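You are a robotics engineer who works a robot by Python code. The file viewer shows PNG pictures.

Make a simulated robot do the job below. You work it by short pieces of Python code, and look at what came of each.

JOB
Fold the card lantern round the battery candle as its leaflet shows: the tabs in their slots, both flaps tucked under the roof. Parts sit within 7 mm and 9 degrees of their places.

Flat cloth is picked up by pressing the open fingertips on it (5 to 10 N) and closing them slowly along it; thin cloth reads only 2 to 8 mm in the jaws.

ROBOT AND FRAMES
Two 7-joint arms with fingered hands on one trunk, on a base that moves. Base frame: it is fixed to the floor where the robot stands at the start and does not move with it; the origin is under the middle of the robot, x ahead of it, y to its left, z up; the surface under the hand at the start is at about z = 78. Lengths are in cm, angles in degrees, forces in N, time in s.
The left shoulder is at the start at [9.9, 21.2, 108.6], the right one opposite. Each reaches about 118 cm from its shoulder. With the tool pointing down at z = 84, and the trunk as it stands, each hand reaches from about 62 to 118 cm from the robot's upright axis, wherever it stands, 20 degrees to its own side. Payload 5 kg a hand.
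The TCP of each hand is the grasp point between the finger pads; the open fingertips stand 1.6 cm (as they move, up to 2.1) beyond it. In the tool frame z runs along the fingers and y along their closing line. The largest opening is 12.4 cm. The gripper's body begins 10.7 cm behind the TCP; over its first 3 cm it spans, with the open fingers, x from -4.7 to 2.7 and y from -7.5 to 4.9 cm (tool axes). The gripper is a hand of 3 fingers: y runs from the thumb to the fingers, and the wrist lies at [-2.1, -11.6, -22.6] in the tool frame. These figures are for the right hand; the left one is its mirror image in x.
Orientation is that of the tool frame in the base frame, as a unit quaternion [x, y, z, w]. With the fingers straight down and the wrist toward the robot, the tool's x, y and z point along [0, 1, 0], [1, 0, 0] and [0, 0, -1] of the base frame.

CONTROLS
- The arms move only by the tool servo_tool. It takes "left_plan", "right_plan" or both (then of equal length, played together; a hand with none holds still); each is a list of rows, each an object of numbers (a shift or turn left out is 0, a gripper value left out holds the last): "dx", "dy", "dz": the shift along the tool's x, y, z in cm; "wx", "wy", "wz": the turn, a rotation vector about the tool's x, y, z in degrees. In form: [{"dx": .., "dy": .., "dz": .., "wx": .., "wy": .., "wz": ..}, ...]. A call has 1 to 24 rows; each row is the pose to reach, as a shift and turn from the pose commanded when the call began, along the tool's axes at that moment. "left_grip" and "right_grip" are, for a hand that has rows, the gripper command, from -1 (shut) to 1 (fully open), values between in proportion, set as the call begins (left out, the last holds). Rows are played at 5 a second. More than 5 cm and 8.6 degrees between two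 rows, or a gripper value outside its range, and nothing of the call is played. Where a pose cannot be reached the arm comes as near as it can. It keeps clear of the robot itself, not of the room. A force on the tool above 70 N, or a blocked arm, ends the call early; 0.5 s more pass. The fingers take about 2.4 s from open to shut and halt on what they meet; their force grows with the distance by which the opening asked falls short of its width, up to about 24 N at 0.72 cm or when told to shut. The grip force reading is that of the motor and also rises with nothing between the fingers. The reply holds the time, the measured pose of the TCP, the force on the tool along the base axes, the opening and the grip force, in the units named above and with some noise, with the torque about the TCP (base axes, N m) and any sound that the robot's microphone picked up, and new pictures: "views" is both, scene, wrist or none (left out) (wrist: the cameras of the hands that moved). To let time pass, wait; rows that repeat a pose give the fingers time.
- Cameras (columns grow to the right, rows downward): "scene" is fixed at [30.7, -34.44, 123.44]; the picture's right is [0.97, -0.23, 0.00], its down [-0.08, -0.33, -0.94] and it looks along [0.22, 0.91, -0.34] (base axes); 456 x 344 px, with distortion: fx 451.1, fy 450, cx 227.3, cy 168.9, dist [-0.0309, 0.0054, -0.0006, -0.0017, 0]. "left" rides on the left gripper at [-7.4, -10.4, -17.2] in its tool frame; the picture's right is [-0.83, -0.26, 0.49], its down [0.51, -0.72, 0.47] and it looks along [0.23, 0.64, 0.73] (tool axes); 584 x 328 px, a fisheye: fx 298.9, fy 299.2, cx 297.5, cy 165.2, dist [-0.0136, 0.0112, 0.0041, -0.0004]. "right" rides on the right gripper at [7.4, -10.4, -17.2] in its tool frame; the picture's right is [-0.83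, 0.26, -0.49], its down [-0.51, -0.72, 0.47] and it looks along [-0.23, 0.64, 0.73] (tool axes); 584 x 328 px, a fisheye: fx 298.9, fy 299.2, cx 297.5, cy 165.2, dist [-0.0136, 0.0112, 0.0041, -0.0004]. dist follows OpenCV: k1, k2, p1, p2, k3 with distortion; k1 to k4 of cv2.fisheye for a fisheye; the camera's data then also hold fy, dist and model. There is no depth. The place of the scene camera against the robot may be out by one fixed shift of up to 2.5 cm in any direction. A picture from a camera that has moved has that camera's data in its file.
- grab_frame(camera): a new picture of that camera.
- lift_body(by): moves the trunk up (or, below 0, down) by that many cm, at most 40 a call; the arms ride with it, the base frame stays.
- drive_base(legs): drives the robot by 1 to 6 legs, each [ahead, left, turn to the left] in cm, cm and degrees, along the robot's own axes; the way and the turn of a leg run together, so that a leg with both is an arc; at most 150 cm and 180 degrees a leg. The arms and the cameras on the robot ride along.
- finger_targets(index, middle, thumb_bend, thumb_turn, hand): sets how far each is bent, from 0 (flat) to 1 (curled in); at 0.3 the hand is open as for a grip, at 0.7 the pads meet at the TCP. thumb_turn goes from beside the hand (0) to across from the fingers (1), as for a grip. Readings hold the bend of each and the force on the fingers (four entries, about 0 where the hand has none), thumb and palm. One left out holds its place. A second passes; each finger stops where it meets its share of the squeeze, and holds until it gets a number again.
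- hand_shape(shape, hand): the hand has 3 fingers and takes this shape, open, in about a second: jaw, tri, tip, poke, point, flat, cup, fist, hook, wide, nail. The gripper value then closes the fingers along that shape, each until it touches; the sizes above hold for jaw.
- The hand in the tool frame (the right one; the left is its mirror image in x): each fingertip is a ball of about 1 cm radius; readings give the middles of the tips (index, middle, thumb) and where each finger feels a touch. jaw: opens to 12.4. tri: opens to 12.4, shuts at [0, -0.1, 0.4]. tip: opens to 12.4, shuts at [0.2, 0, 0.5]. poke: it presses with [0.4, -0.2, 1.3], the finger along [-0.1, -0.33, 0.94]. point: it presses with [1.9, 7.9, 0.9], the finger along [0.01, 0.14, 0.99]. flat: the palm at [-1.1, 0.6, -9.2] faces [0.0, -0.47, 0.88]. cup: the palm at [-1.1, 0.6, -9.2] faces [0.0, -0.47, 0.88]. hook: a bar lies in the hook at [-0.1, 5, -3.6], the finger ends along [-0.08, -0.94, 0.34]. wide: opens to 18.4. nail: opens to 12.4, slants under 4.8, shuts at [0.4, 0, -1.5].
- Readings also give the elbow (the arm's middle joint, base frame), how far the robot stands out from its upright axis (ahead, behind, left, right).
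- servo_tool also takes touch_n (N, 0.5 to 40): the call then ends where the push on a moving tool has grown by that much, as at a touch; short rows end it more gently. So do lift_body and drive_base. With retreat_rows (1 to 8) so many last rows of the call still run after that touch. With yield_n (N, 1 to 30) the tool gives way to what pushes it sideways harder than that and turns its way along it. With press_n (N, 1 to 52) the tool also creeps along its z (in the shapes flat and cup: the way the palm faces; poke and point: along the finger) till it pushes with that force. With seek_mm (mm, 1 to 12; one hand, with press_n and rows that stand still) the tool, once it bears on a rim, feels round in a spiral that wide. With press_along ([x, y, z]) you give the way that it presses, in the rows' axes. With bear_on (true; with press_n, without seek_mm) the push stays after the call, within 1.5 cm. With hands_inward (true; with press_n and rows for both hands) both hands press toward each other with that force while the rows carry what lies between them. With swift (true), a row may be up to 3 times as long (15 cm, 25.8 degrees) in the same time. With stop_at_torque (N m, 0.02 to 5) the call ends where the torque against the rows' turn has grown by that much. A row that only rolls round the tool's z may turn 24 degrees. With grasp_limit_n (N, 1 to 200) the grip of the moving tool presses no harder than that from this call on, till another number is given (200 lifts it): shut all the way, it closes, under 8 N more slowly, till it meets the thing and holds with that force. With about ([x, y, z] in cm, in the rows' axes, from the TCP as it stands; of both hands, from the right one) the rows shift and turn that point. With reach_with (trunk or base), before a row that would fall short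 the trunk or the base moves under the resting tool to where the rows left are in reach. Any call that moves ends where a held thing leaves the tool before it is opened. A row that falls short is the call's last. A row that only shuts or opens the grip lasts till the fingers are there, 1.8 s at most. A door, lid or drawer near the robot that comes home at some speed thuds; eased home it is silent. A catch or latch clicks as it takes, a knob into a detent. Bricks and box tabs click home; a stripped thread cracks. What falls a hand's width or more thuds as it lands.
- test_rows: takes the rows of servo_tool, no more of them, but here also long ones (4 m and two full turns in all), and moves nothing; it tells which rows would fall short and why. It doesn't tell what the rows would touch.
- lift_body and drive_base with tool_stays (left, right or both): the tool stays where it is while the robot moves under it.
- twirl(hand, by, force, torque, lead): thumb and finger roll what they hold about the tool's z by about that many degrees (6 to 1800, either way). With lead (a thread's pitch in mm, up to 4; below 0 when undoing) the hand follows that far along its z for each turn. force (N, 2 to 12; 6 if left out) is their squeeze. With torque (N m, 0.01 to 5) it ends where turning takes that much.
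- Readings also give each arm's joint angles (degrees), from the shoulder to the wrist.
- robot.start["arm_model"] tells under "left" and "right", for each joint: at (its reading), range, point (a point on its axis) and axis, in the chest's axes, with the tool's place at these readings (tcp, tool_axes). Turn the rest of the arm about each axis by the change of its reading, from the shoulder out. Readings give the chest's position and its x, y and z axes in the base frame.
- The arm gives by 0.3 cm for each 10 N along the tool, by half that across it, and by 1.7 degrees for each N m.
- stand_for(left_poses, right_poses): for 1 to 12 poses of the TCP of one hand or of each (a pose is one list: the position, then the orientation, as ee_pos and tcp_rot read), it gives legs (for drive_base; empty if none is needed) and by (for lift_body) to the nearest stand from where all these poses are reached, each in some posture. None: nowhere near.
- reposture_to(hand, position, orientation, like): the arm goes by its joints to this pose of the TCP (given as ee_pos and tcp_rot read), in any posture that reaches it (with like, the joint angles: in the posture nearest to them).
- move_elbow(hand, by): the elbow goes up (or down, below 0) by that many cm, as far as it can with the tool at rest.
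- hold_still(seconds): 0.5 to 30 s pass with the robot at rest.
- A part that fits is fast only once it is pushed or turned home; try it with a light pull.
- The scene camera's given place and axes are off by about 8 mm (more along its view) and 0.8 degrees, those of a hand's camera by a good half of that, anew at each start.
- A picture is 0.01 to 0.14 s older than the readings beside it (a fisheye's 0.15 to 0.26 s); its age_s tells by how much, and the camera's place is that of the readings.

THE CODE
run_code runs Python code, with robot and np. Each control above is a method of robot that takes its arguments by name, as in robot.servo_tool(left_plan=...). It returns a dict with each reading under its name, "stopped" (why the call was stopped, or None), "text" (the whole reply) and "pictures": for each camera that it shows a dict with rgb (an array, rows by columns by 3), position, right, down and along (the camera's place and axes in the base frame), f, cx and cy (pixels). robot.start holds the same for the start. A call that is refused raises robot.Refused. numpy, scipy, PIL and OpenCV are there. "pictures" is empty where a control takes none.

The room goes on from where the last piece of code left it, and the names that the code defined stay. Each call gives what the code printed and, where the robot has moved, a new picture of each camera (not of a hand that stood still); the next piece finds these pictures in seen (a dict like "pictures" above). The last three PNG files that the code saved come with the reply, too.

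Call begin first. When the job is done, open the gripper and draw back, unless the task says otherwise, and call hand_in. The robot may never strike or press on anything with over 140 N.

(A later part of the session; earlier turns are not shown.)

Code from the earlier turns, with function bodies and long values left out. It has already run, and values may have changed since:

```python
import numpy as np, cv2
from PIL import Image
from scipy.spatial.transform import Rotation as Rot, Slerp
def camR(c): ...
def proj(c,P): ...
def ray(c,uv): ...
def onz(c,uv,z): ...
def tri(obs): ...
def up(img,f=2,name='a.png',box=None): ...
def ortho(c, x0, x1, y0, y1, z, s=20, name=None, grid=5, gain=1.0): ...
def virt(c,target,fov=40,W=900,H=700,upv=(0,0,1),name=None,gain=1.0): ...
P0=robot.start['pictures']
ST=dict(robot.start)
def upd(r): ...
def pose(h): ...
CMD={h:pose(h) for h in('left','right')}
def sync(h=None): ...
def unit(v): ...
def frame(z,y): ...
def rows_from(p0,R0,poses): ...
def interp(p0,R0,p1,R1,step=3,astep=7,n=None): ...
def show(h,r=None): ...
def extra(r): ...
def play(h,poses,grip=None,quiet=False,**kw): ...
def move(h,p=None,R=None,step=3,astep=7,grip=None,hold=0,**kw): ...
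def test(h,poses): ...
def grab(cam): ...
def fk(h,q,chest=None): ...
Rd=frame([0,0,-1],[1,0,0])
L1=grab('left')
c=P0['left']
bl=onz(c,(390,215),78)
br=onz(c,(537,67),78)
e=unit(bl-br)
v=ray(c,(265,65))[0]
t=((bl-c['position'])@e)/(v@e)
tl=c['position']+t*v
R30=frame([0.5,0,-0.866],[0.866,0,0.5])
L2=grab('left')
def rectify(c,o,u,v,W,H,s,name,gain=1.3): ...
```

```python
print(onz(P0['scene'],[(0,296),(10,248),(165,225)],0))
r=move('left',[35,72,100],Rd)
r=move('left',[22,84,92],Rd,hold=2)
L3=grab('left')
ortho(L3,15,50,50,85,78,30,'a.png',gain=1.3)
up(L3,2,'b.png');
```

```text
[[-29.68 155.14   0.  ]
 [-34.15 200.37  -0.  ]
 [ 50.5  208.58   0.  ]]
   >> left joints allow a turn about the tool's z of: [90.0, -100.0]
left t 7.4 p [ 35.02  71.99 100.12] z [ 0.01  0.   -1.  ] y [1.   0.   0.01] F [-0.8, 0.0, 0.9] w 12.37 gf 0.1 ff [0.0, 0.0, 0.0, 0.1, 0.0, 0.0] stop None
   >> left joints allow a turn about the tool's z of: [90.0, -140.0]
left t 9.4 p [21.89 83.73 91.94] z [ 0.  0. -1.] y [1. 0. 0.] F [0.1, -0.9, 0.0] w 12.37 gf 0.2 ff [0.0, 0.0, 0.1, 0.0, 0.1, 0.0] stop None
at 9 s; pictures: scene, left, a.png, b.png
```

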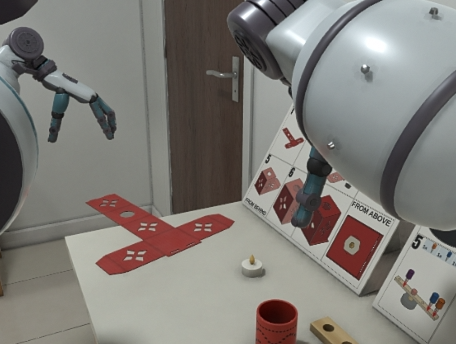

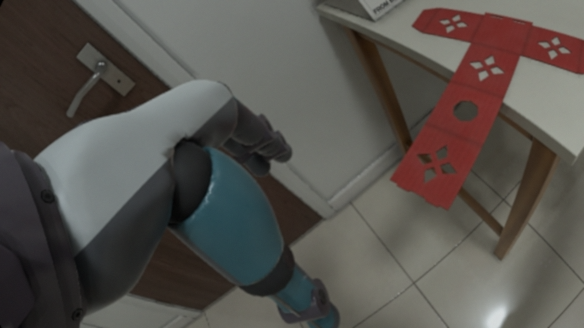

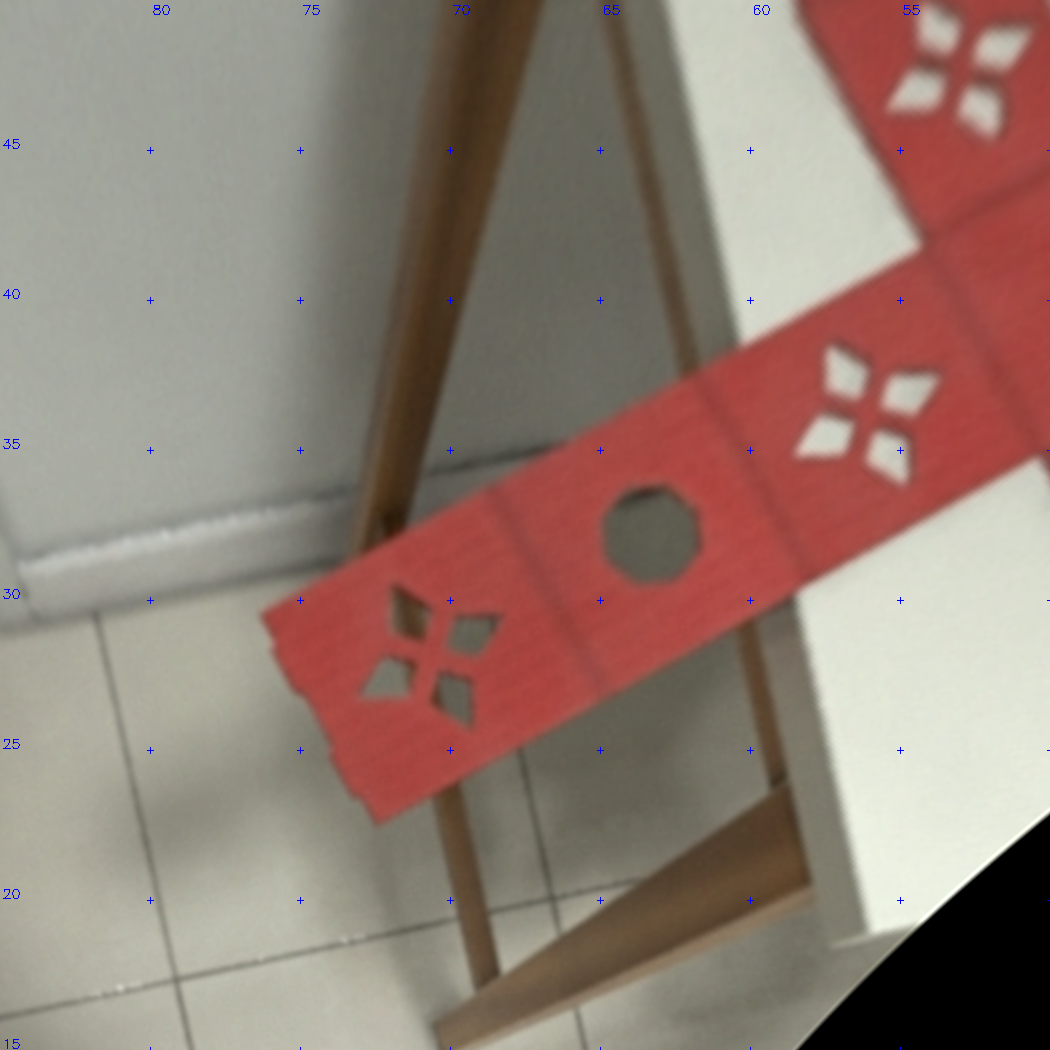

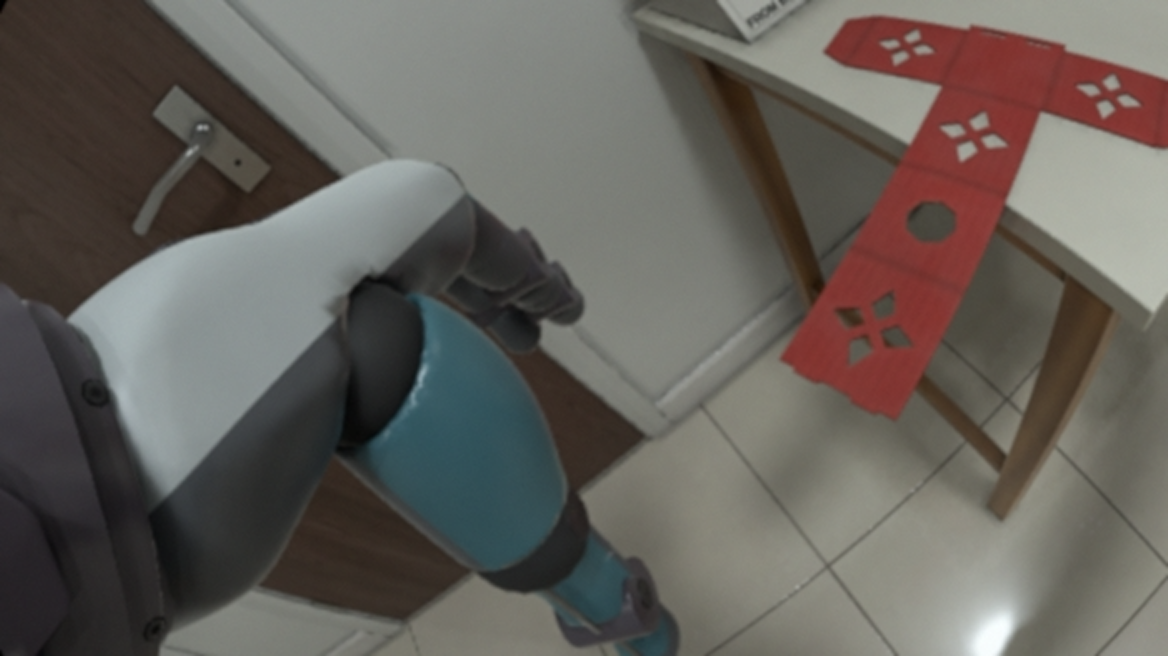

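```python
r=move('left',[12,84,104],Rd)
Rb=Rot.from_euler('z',125,degrees=True)*Rd
t=test('left',interp(*CMD['left'],np.array([-5,85,104.]),Rb,n=6))
```

```text
>> left joints allow a turn about the tool's z of: [60.0, -130.0]
left t 11.7 p [ 12.24  83.86 104.04] z [ 0.  0. -1.] y [1. 0. 0.] F [0.0, -0.2, -0.8] w 12.37 gf 0.0 ff [0.0, 0.1, 0.0, 0.0, 0.1, 0.0] stop None
every row is in reach
left fingertips at the last pose, as now bent (base frame): [[-8.3, 91.3, 103.6], [-10.4, 90.0, 103.5], [-0.8, 79.1, 103.8]]
at 12 s; pictures: scene, left
```

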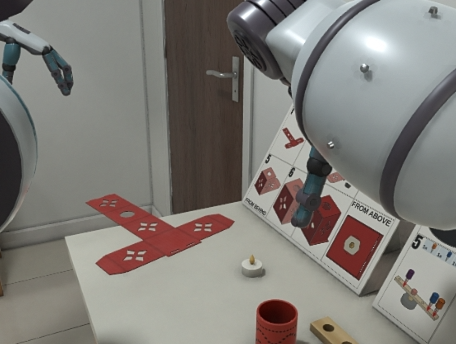

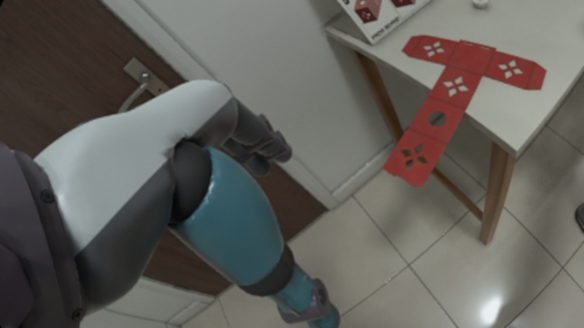

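```python
L4=seen['left']
Rb=Rot.from_euler('z',-50,degrees=True)*Rd
t=test('left',interp(*CMD['left'],np.array([-10,84,104.]),Rb,n=4))
Rb2=Rot.from_euler('z',125,degrees=True)*Rd
r=move('left',[-5,85,104],Rb2,hold=2)
L5=grab('left'); up(L5,2,'a.png');
```

```text
left hand would fall short: row 4 (row 4: joint 1, 6 at its end (1 is at the shoulder); short by 1.1 cm and 2.0 degrees; another posture of the arm reaches the last pose; with reach_with the robot looks for a place from which the rows are in reach)
left fingertips at the last pose, as now bent (base frame): [[-6.1, 78.0, 103.6], [-4.1, 79.5, 103.5], [-14.6, 89.5, 103.8]]
   >> left joints allow a turn about the tool's z of: [170.0, -30.0]
left t 16.5 p [ -5.03  85.09 104.12] z [ 0.  0. -1.] y [-0.57  0.82 -0.  ] F [0.9, 0.2, 0.6] w 12.37 gf 0.1 ff [0.0, 0.0, 0.0, 0.0, 0.0, 0.1] stop None
at 16 s; pictures: scene, left, a.png
```

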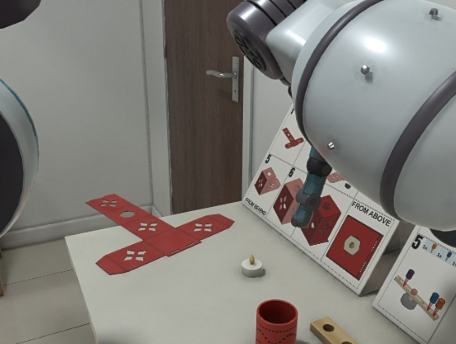

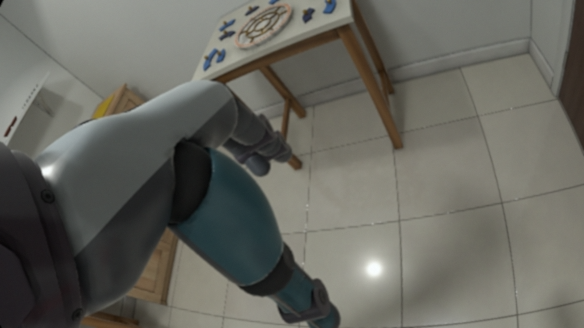

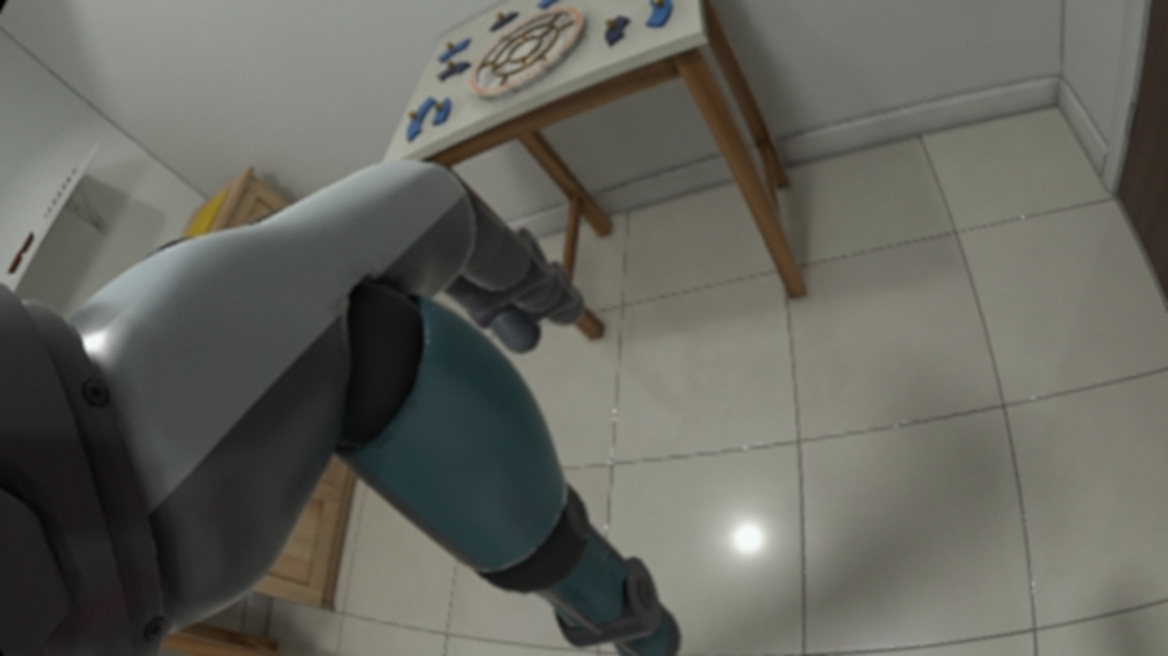

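```python
print(onz(L5,[(398,148),(297,168),(166,305),(138,322),(530,53),(556,98)],0))
r=move('left',[10,84,104],Rd)
Rb=Rot.from_euler('z',-50,degrees=True)*Rd
Rb=Rot.from_rotvec(np.radians(20)*np.array([0,1,0]))*Rb
t=test('left',interp(*CMD['left'],np.array([0,84,104.]),Rb,n=4))
```

```text
[[ -28.97  155.29    0.  ]
 [ -84.16  144.38    0.  ]
 [-154.18   44.76    0.  ]
 [-180.71   21.08    0.  ]
 [  46.87  215.1     0.  ]
 [  54.02  182.22    0.  ]]
   >> left joints allow a turn about the tool's z of: [60.0, -130.0]
left t 20.5 p [ 10.01  84.   104.05] z [ 0. -0. -1.] y [ 1. -0.  0.] F [0.2, 0.0, -0.1] w 12.37 gf 0.1 ff [0.0, 0.0, 0.0, 0.1, 0.0, 0.0] stop None
left hand would fall short: row 4 (row 4: joint 1, 6 at its end (1 is at the shoulder); short by 1.4 cm and 7.0 degrees; another posture of the arm reaches the last pose; with reach_with the robot looks for a place from which the rows are in reach)
left fingertips at the last pose, as now bent (base frame): [[3.6, 78.0, 102.3], [5.4, 79.5, 101.5], [-4.4, 89.5, 105.4]]
at 20 s; pictures: scene, left
```

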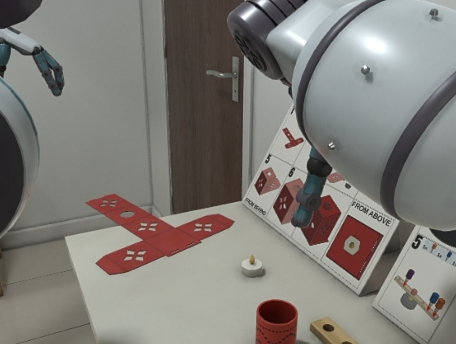

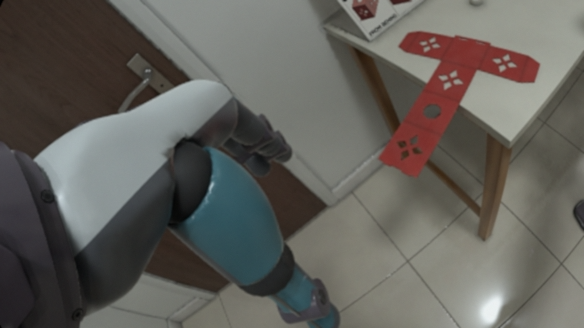

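```python
Rb=Rot.from_euler('z',-50,degrees=True)*Rd
r=move('left',[6,88,100],Rb,hold=2)
L6=grab('left'); up(L6,2,'a.png');
ortho(L6,-120,80,-80,120,0,5,'b.png',grid=20);
```

```text
>> left joints allow a turn about the tool's z of: [10.0, -200.0]
left t 22.8 p [  5.94  88.   100.03] z [ 0.01 -0.   -1.  ] y [ 0.64 -0.77  0.01] F [1.0, 0.8, -0.4] w 12.37 gf 0.1 ff [0.0, 0.1, 0.0, 0.1, 0.0, 0.0] stop None
at 23 s; pictures: scene, left, a.png, b.png
```

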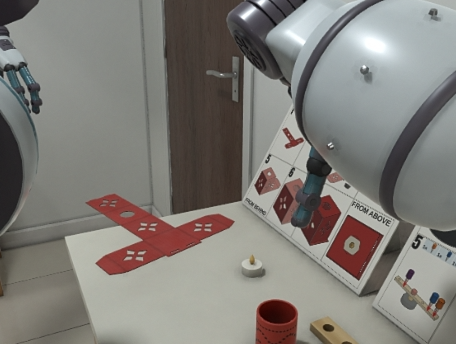

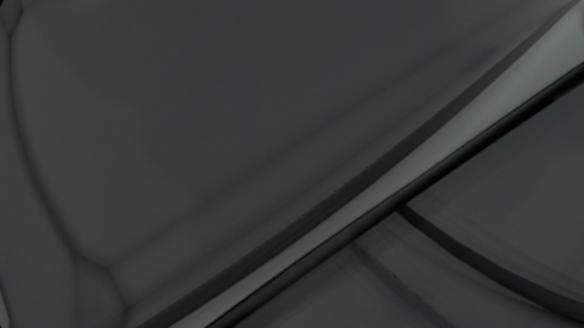

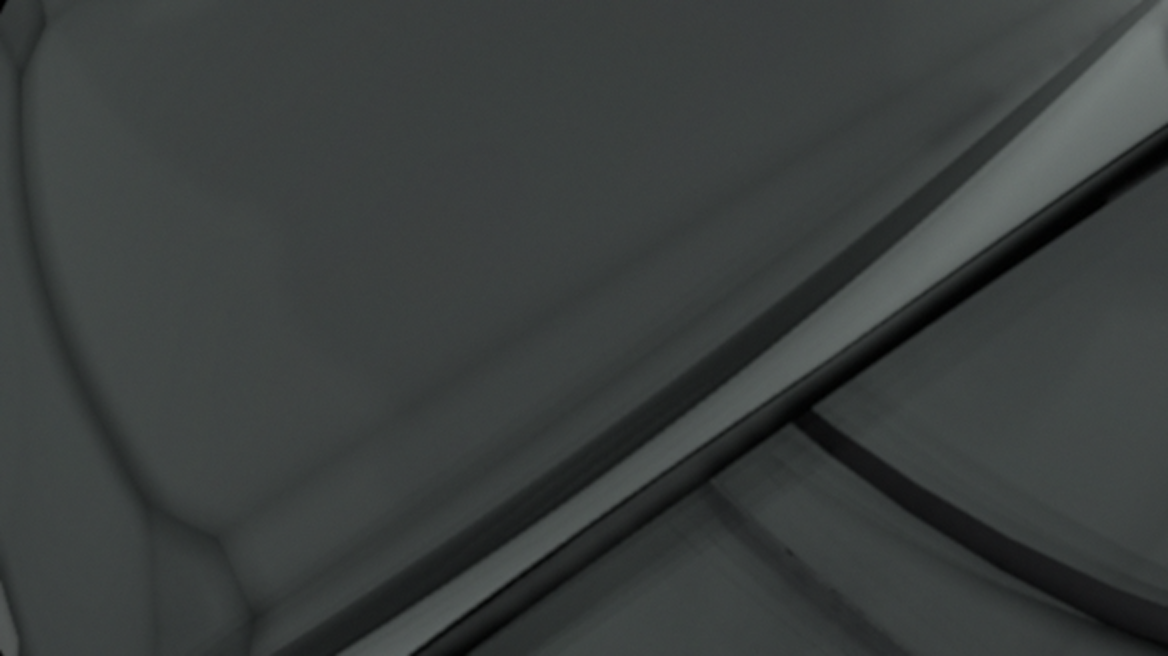

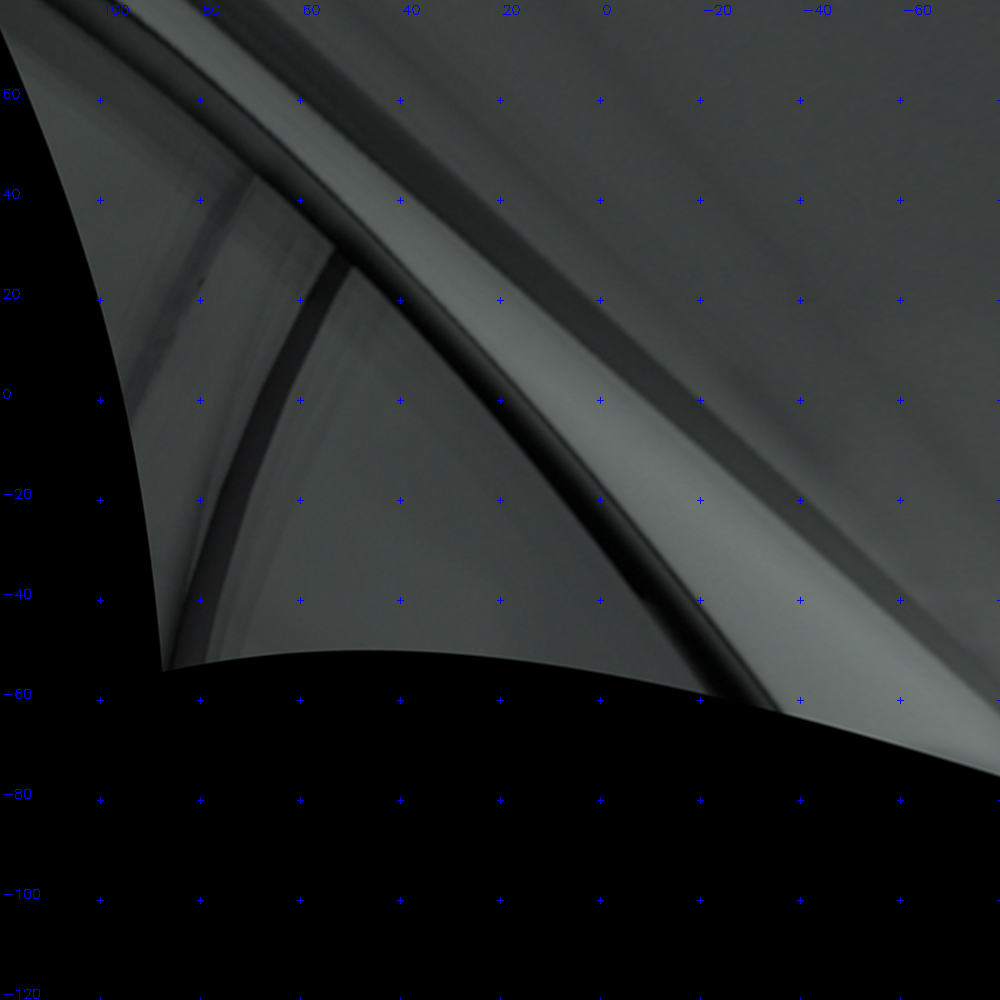

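```python
r=move('left',[35,70,104],Rd)
r=upd(robot.drive_base(legs=[[-27.6,10.2,0],[0,0,29]])); extra(r); sync()
print(ST['robot x, y, heading']); show('left'); show('right')
r=upd(robot.lift_body(by=12)); extra(r); sync()
print(r['text'])
```

```text
>> left joints allow a turn about the tool's z of: [90.0, -90.0]
left t 25.7 p [ 35.2   69.95 103.93] z [-0. -0. -1.] y [ 1. -0. -0.] F [-0.2, -1.5, -0.7] w 12.38 gf 0.0 ff [0.0, 0.1, 0.1, 0.0, 0.1, 0.0] stop None
[-26.6, 10.44, 29.0]
left t 29.2 p [-30.09  88.46 103.93] z [ 0. -0. -1.] y [0.88 0.48 0.  ] F [0.5, 0.1, -0.6] w 12.38 gf 0.1 ff [0.0, 0.0, 0.1, 0.1, 0.0, 0.0] stop None
right t 29.2 p [19.87 48.34 99.82] z [-0.  0. -1.] y [ 0.87  0.49 -0.  ] F [0.6, -0.2, -0.1] w 12.38 gf 0.1 ff [0.0, 0.0, 0.1, 0.0, 0.0, 0.0] stop None
time_s: 31.3
left_ee_pos: [-30.15, 88.64, 115.77]
left_tcp_rot: [0.508, 0.861, 0.002, 0.003]
left_wrist_force: [-0.9, 1.3, -1.0]
left_torque: [-0.02, -0.01, 0.02]
left_gripper_width: 12.38
left_grip_force: 0.0
left_shape: jaw
left_bend: [0.3, 0.3, 0.3, 0.97]
left_finger forces: [0.0, 0.0, 0.1, 0.0, 0.0, 0.0]
left_fingertips: [[-0.9, 7.07, 0.29], [1.61, 7.23, 0.55], [0.05, -7.25, 0.23]]
left_joint angles: [-14.4, 61.2, 91.9, 113.7, 90.3, -100.1, -5.0]
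left_elbow: [-63.61, 63.99, 106.02]
right_ee_pos: [19.84, 48.33, 111.77]
right_tcp_rot: [0.507, 0.862, -0.001, -0.002]
right_wrist_force: [0.2, 0.5, -1.0]
right_torque: [0.02, 0.02, 0.02]
right_gripper_width: 12.38
right_grip_force: 0.1
right_shape: jaw
right_bend: [0.3, 0.3, 0.3, 0.97]
right_finger forces: [0.0, 0.1, 0.0, 0.0, 0.0, 0.1]
right_fingertips: [[0.91, 7.08, 0.36], [-1.59, 7.25, 0.51], [0.06, -7.21, 0.23]]
right_joint angles: [116.0, 17.3, -67.3, 121.1, 58.5, -114.7, 88.7]
right_elbow: [36.42, 8.61, 118.26]
trunk travel left (down, up): [-39.7, 16.6]
robot x, y, heading: [-26.61, 10.44, 29.0]
stands out: [68.8, 27.2, 79.0, 40.6]
chest position: [-21.55, 13.34, 121.19]
chest axes: [[0.7582, 0.421, -0.498], [-0.4855, 0.8742, -0.0002], [0.4353, 0.2419, 0.8672]]
at 31 s; pictures: scene, right, left
```

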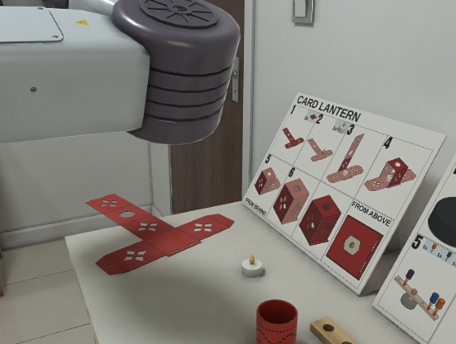

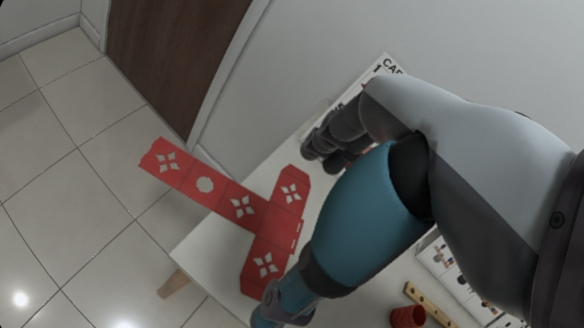

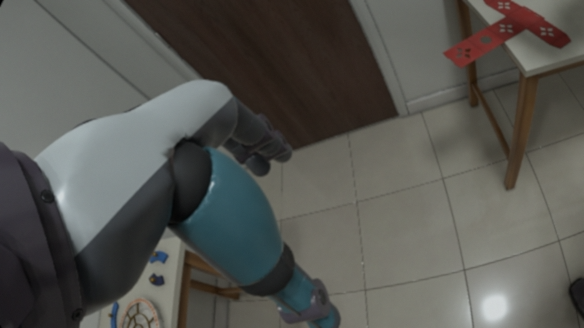

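```python
O=np.array([40.45,48.35,78.0]); YAW=29.2
def Cd(x,y=None,z=None):
    v=np.array(x if y is None else [x,y,z],float); return Rot.from_euler('z',YAW,degrees=True).apply(v)
def C(x,y=None,z=None): return O+Cd(x,y,z)
def toC(p): return Rot.from_euler('z',-YAW,degrees=True).apply(np.asarray(p,float)-O)
def dC(v): return Rot.from_euler('z',-YAW,degrees=True).apply(np.asarray(v,float))
def RC(yaw=0,pitch=0,roll=0):
    # tool down, wrist toward robot; pitch>0 tips the fingers forward; roll>0 tips the fingers toward +y(card); yaw ccw
    return Rot.from_euler('z',YAW+yaw,degrees=True)*Rot.from_euler('y',-pitch,degrees=True)*Rot.from_euler('x',roll,degrees=True)*Rd
def show(h,r=None):
    p,R=pose(h); M=R.as_matrix()
    print(h,'t',ST['time_s'],'pC',toC(p),'z',dC(M[:,2]),'y',dC(M[:,1]),'F',dC(ST[h+'_wrist_force']),'w',ST[h+'_gripper_width'],'ff',ST[h+'_finger forces'],'q',np.round(ST[h+'_joint angles']).astype(int),'stop',ST['stopped'])
def extra(r):
    keys=('left_','right_','time_s','trunk travel','robot x','stands out','chest ','at ','left joints allow','right joints allow')
    L=[l for l in r['text'].split('\n') if l and (not l.startswith(keys) or 'touch' in l)]
    if L: print('   >>',' | '.join(L))
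def snap(h,n=3):
    cs=[grab(h) for i in range(n)]
    c=dict(cs[-1]); c['rgb']=np.mean([k['rgb'] for k in cs],0).round().astype(np.uint8)
    c['position']=np.mean([k['position'] for k in cs],0)
    U,_,Vt=np.linalg.svd(np.mean([camR(k) for k in cs],0)); M=U@Vt
    c['right'],c['down'],c['along']=M; c['cam']=h; c['sd']=np.std([k['position'] for k in cs],0)
    return c
VR=[]
for p,R in [((-8,-8,16),RC(0)),((0,-8,13),RC(35)),((-12,-3,15),RC(-30)),((2,-6,13),RC(0,-20))]:
    move('right',C(p),R,hold=2); VR.append(snap('right')); print(VR[-1]['sd'])
Image.fromarray(np.vstack([np.hstack([VR[0]['rgb'],VR[1]['rgb']]),np.hstack([VR[2]['rgb'],VR[3]['rgb']])])).save('a.png')
```

```text
right t 34.0 pC [-8.07 -8.06 16.14] z [ 0. -0. -1.] y [ 1. -0.  0.] F [ 0.32  0.16 -0.8 ] w 12.39 ff [0.0, 0.0, 0.1, 0.1, 0.0, 0.0] q [112  44 -86 122  48 -84  79] stop None
[0. 0. 0.]
right t 35.9 pC [-0.04 -7.9  13.22] z [ 0. -0. -1.] y [0.82 0.57 0.  ] F [ 0.15  0.26 -1.1 ] w 12.39 ff [0.1, 0.0, 0.0, 0.0, 0.0, 0.0] q [112  45 -87 105  65 -56  31] stop None
[0. 0. 0.]
right t 38.7 pC [-12.13  -2.95  15.19] z [ 0.01 -0.   -1.  ] y [ 0.87 -0.5   0.01] F [0.18 0.13 0.3 ] w 12.39 ff [0.0, 0.1, 0.0, 0.1, 0.0, 0.1] q [ 112   31  -89  121   50 -108  114] stop None
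[0. 0. 0.]
right t 40.8 pC [ 1.8  -6.05 13.18] z [-0.34 -0.   -0.94] y [ 0.94 -0.   -0.34] F [-0.61  0.34 -1.  ] w 12.39 ff [0.1, 0.0, 0.0, 0.0, 0.1, 0.1] q [114  32 -86  91  70 -82  60] stop None
[0. 0. 0.]
at 41 s; pictures: scene, right, a.png
```

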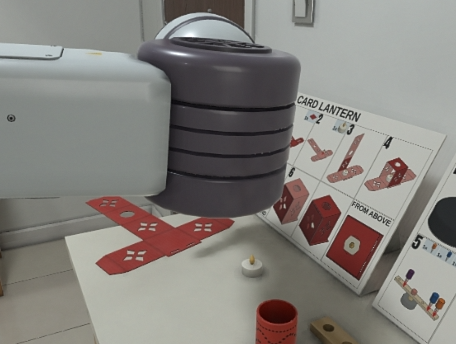

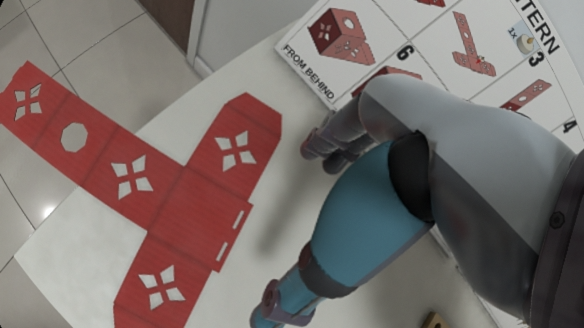

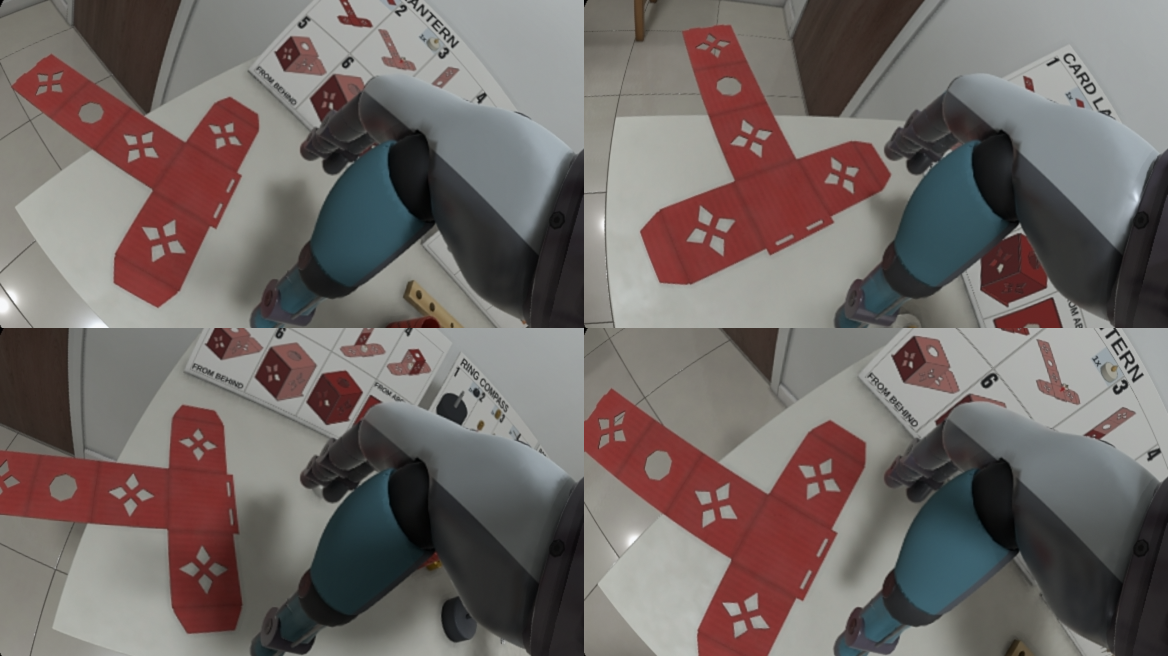

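```python
def orthoC(c,x0,x1,y0,y1,z,s=20,name=None,grid=5,gain=1.2):
    xs=x1-(np.arange(int((x1-x0)*s))+.5)/s; ys=y1-(np.arange(int((y1-y0)*s))+.5)/s
    X,Y=np.meshgrid(xs,ys,indexing='ij'); P=C(np.stack([X,Y,np.full_like(X,z)],-1).reshape(-1,3)).reshape(X.shape+(3,))
    uv=proj(c,P).astype(np.float32)
    im=np.clip(cv2.remap(c['rgb'],uv[...,0],uv[...,1],cv2.INTER_CUBIC)*gain,0,255).astype(np.uint8)
    if grid:
        for x in np.arange(np.ceil(x0/grid)*grid,x1,grid):
            r=int((x1-x)*s); cv2.putText(im,'%g'%x,(2,r-2),0,.45,(0,0,255),1)
            for y in np.arange(np.ceil(y0/grid)*grid,y1,grid):
                cv2.drawMarker(im,(int((y1-y)*s),r),(0,0,255),cv2.MARKER_CROSS,7,1)
        for y in np.arange(np.ceil(y0/grid)*grid,y1,grid):
            cv2.putText(im,'%g'%y,(int((y1-y)*s)+2,14),0,.45,(0,0,255),1)
    if name: Image.fromarray(im).save(name)
    return im
move('right',C(-6,-26,16),RC(0),hold=2); VR.append(snap('right'))
VL=[]
for p,R in [((-8,22,16),RC(0)),((0,16,13),RC(-35)),((-12,14,15),RC(30)),((2,18,13),RC(0,-20))]:
    move('left',C(p),R,hold=2); VL.append(snap('left'))
Image.fromarray(np.vstack([np.hstack([VL[0]['rgb'],VL[1]['rgb']]),np.hstack([VL[2]['rgb'],VL[3]['rgb']])])).save('a.png')
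orthoC(VR[1],-17,17,-7,32,0.1,32,'b.png');
```

```text
right t 43.2 pC [ -6.06 -25.88  16.13] z [ 0.  0. -1.] y [ 1. -0.  0.] F [0.46 0.2  0.3 ] w 12.39 ff [0.0, 0.0, 0.0, 0.0, 0.1, 0.1] q [111  63 -85 120  53 -70  62] stop None
left t 48.2 pC [-8.01 21.99 15.88] z [-0.  0. -1.] y [ 1. -0. -0.] F [ 0.2  -0.46 -0.1 ] w 12.38 ff [0.1, 0.0, 0.0, 0.0, 0.0, 0.0] q [-38 122  59 123  55 -60  77] stop None
left t 50.0 pC [-0.25 15.96 13.11] z [ 0.  0. -1.] y [ 0.82 -0.57  0.  ] F [-0.5  -0.07  0.  ] w 12.38 ff [0.0, 0.0, 0.1, 0.0, 0.0, 0.0] q [-41 131  56 106  79 -34  29] stop None
left t 53.3 pC [-12.14  13.75  15.15] z [-0.01 -0.   -1.  ] y [ 0.87  0.5  -0.01] F [-0.65  0.48 -0.5 ] w 12.38 ff [0.1, 0.0, 0.1, 0.1, 0.0, 0.1] q [-41 138  62 127  59 -85 118] stop None
left t 55.3 pC [ 1.7  17.91 13.03] z [-0.34 -0.   -0.94] y [ 0.94  0.   -0.34] F [-0.18 -0.13 -0.1 ] w 12.38 ff [0.0, 0.0, 0.1, 0.1, 0.0, 0.0] q [-47 139  65  94  86 -63  54] stop None
at 55 s; pictures: scene, right, left, a.png, b.png
```

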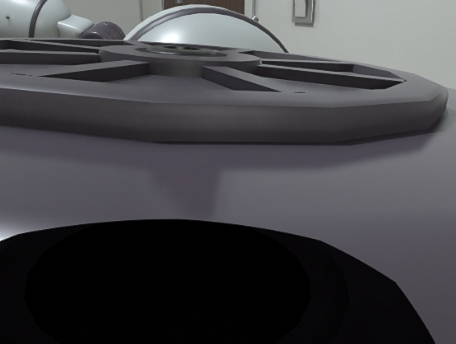

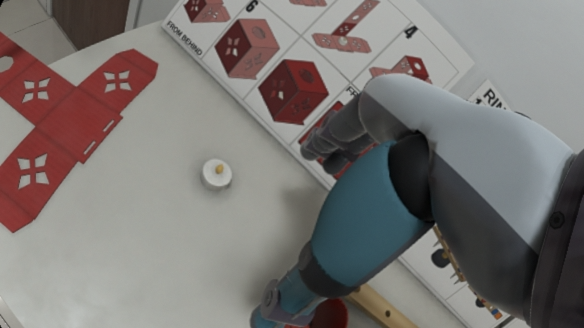

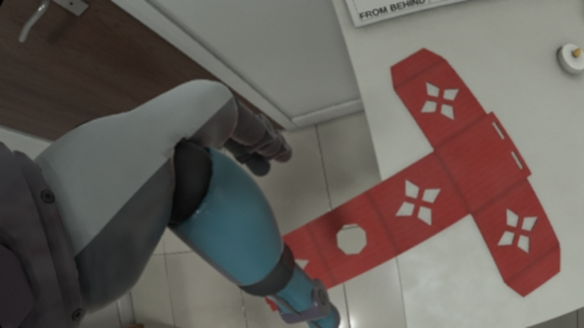

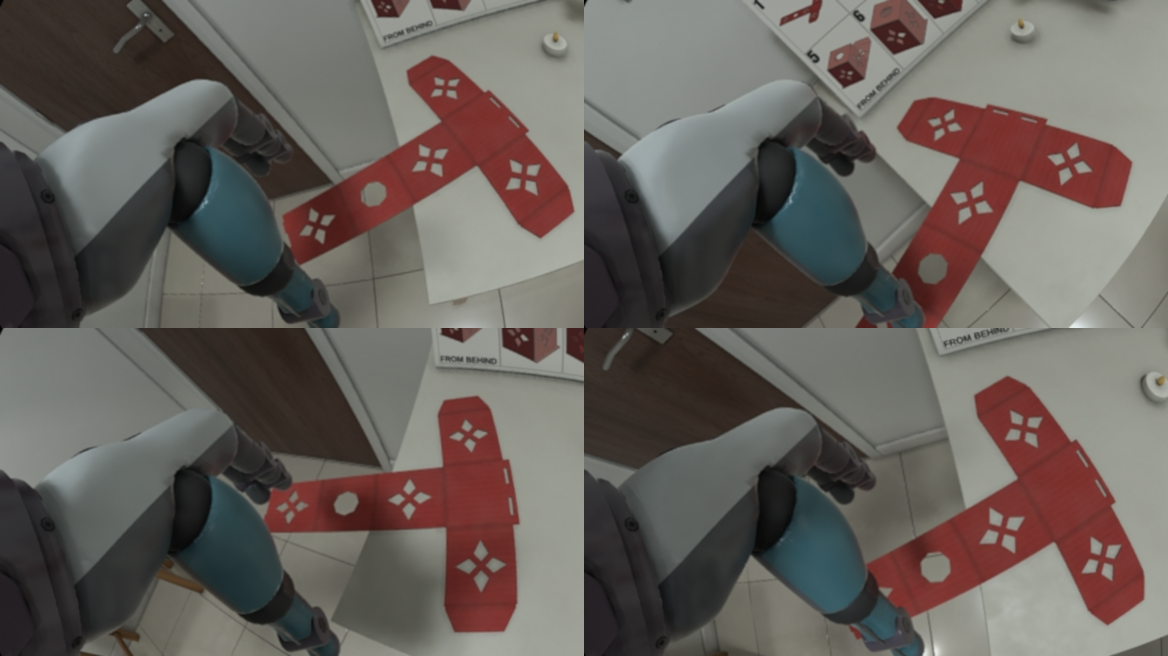

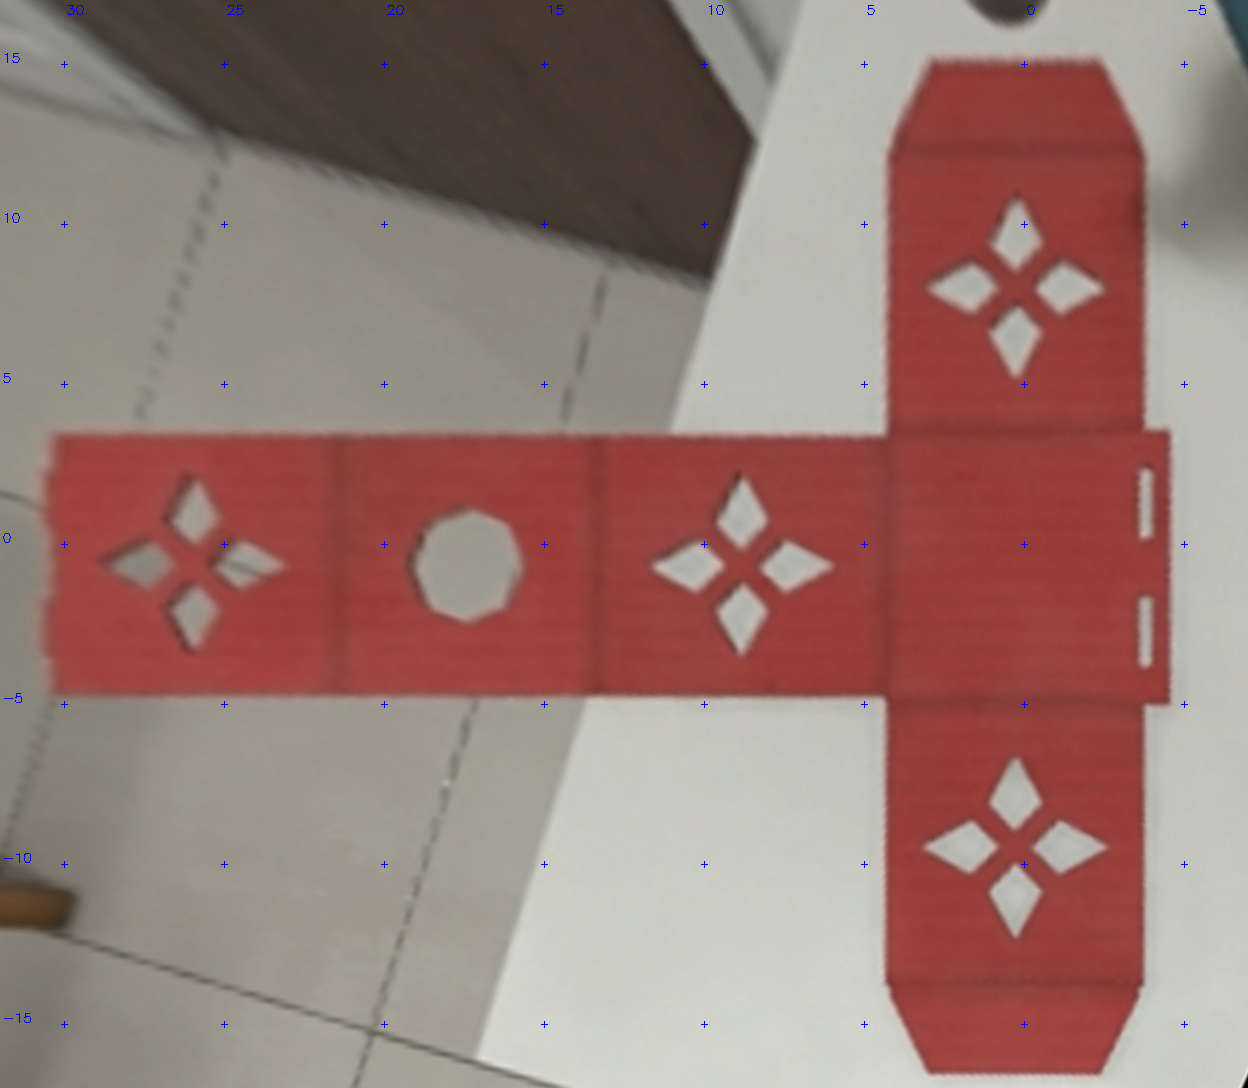

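```python
print(ST['right_elbow'],ST['left_elbow'])
r=upd(robot.move_elbow(hand='right',by=-20)); extra(r); print(ST['right_elbow'],ST['right_joint angles'])
from scipy.optimize import least_squares
from scipy import ndimage as ndi
def redness(im):
    f=im.astype(np.float32); return (f[...,0]-(f[...,1]+f[...,2])/2)/(f.sum(-1)/3+10)
cen=[(0,8.6),(0,25.7),(8.72,0),(-8.72,0)]
FE=[(cx+dx,cy+dy) for cx,cy in cen for dx,dy in((1.62,0),(-1.62,0),(0,1.62),(0,-1.62))]+[(0,17.15),(2.02,-4.03),(-2.02,-4.03)]
FE=np.array(FE)
def holes(c,s=20):
    x0,x1,y0,y1=-18,18,-8,33
    im=orthoC(c,x0,x1,y0,y1,0.1,s,grid=0,gain=1); rd=redness(im)
    m=rd>0.38; lab,n=ndi.label(~m); out=[]
    for i in range(1,n+1):
        k=lab==i; A=k.sum()/s/s
        if 0.3<A<12:
            r_,c_=ndi.center_of_mass(k); out.append((x1-(r_+.5)/s,y1-(c_+.5)/s,A))
    out=np.array(out)
    best=None
    for o in out:
        for f in FE:
            d=o[:2]-f
            if np.linalg.norm(d)>3.0: continue
            D=np.linalg.norm(out[:,None,:2]-d-FE[None],axis=2); sc=np.sum(np.exp(-(D.min(1)/0.5)**2))
            if best is None or sc>best[0]: best=(sc,d,D)
    D=best[2]; obs={}
    for j,o in enumerate(out):
        i=D[j].argmin()
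        if D[j,i]<0.7: obs[i]=proj(c,C(o[0],o[1],0.1))
    return obs,best[1]
for c in (L1,L3,L4,P0['left']): c['cam']='left'
P0['scene']['cam']='scene'
views=VR+VL
obs=[]
for c in views+[L1,L3,P0['scene']]:
    o,d=holes(c); obs.append(o); print(c['cam'],len(o),d)
```

```text
[31.74, -28.44, 117.66] [-11.7, 76.46, 128.04]
[28.07, -23.29, 97.41] [71.0, 49.1, -32.8, 120.0, 42.4, -91.2, 43.3]
right 19 [-0.44  0.37]
right 19 [-0.69  0.24]
right 16 [0.06 0.47]
right 19 [-0.5   0.46]
right 14 [-0.46  0.47]
left 19 [-0.03  0.07]
left 15 [ 0.06 -0.03]
left 19 [-0.17  0.23]
left 15 [0.07 0.02]
left 19 [-0.02 -0.07]
left 16 [-0.    0.39]
scene 17 [-2.1   0.42]
at 58 s; pictures: scene
```

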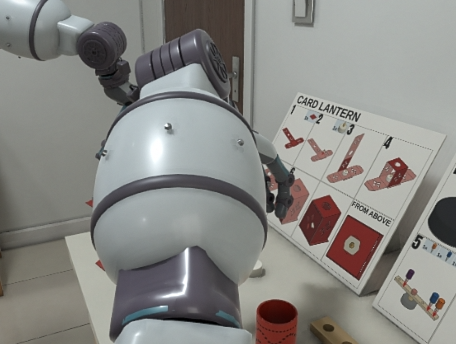

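```python
allv=views+[L1,L3,P0['scene']]
def corr(c,k):
    c=dict(c); M=camR(c)
    c['position']=c['position']+k[:3]@M
    M2=Rot.from_rotvec(np.radians(k[3:6])).as_matrix()@M
    c['right'],c['down'],c['along']=M2; return c
idx={'right':0,'left':6,'scene':12}
def feats(g):
    b,ro,f,s_,pr,sl,slx=g
    cen=[(0,b),(0,f),(s_,0),(-s_,0)]
    F=[(cx+dx,cy+dy) for cx,cy in cen for dx,dy in((pr,0),(-pr,0),(0,pr),(0,-pr))]+[(0,ro),(slx,-sl),(-slx,-sl)]
    return np.array(F)
def res(x,detail=False):
    F=feats(x[22:29]); P=np.c_[F,np.zeros(len(F))]
    P[:,2]+=x[29]*np.maximum(P[:,1]-13,0)
    P=Rot.from_euler('z',x[21],degrees=True).apply(P)+x[18:21]
    out=[]
    for j,(c,o) in enumerate(zip(allv,obs)):
        k=x[idx[c['cam']]:idx[c['cam']]+6]+x[30+6*j:36+6*j]
        ii=list(o); e=proj(corr(c,k),P[ii])-np.array([o[i] for i in ii])
        if detail: print(c['cam'],np.sqrt((e**2).mean()),x[30+6*j:36+6*j])
        out.append(e.ravel()/0.3)
        out.append(x[30+6*j:36+6*j]/np.array([.04,.04,.04,.1,.1,.1]))
    out+= [x[0:3]/.3,x[3:6]/.35,x[6:9]/.3,x[9:12]/.35,x[12:15]/1.5,x[15:18]/.6,[(x[22]-x[27]-4.55)/.05]]
    return np.concatenate(out)
x0=np.r_[np.zeros(18),O,YAW,8.6,17.15,25.7,8.72,1.62,4.03,2.02,0,np.zeros(6*len(allv))]
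sol=least_squares(res,x0,loss='soft_l1'); x=sol.x; res(x,True)
sd=np.sqrt(np.diag(np.linalg.inv(sol.jac.T@sol.jac)))
print(x[:18].reshape(3,6)); print(x[18:30]); print(sd[:30])
```

```text
right 0.07361535379995819 [ 0.   -0.   -0.03 -0.03  0.03  0.03]
right 0.10208552171685956 [-0.    0.01 -0.    0.04  0.05 -0.02]
right 0.10251881253266565 [-0.02  0.03  0.08  0.26 -0.07  0.01]
right 0.07185092176319564 [ 0.03 -0.01 -0.   -0.05 -0.1  -0.03]
right 0.09917699082741693 [-0.01 -0.02 -0.   -0.08  0.03  0.02]
left 0.0751301670875532 [-0.02  0.01 -0.03  0.03  0.05 -0.02]
left 0.08444088518182333 [ 0.   -0.   -0.1  -0.   -0.08  0.01]
left 0.07300815752970333 [ 0.03 -0.    0.04  0.04 -0.04  0.04]
left 0.06292405904965163 [ 0.01  0.02  0.01  0.06 -0.02 -0.08]
left 0.0971334956973344 [-0.01 -0.02  0.08 -0.07  0.08 -0.02]
left 0.15963195357378446 [-0.01  0.   -0.02 -0.09 -0.02  0.11]
scene 0.17095312149498107 [ 0.   -0.   -0.    0.   -0.01 -0.  ]
[[ 0.17  0.27  0.32 -0.13 -0.37  0.18]
 [-0.14  0.24 -0.41 -0.11 -0.5   0.18]
 [ 0.47 -0.41 -0.64  0.04 -0.85 -0.06]]
[40.21 48.08 78.01 29.14  8.51 17.02 25.5   8.72  1.59  4.04  2.01  0.  ]
[0.12 0.11 0.16 0.12 0.11 0.12 0.12 0.11 0.17 0.1  0.12 0.12 0.35 0.33 0.38 0.19 0.22 0.18 0.07 0.07 0.16 0.14 0.02 0.05 0.07 0.02 0.01 0.02 0.01 0.  ]
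at 58 s; pictures: none, as the robot has not moved
```

```python
KC={k:x[i:i+6].copy() for k,i in idx.items()}
O=np.array([x[18],x[19],78.0]); YAW=x[21]
def fix(c,cam):
    c=corr(c,KC[cam]); c['cam']=cam; return c
def snap(h,n=2):
    cs=[grab(h) for i in range(n)]
    c=dict(cs[-1]); c['rgb']=np.mean([k['rgb'] for k in cs],0).round().astype(np.uint8)
    return fix(c,h)
VRc=[fix(c,'right') for c in VR]; VLc=[fix(c,'left') for c in VL]
a=orthoC(VRc[3],-6,16,-6,6,0.1,50,grid=1); b=orthoC(VRc[1],-16,6,-6,6,0.1,50,grid=1)
Image.fromarray(np.hstack([a,b])).save('a.png')
orthoC(fix(L3,'left'),-6,6,11,32,0.1,50,'b.png',grid=1)
a=up(VRc[4],10,None,(195,150,240,195)); b=up(VLc[0],10,None,(535,20,580,65)); c_=up(VLc[1],10,None,(415,8,460,53))
Image.fromarray(np.hstack([a,b,c_])).save('c.png')
```

```text
at 58 s; pictures: a.png, b.png, c.png
```

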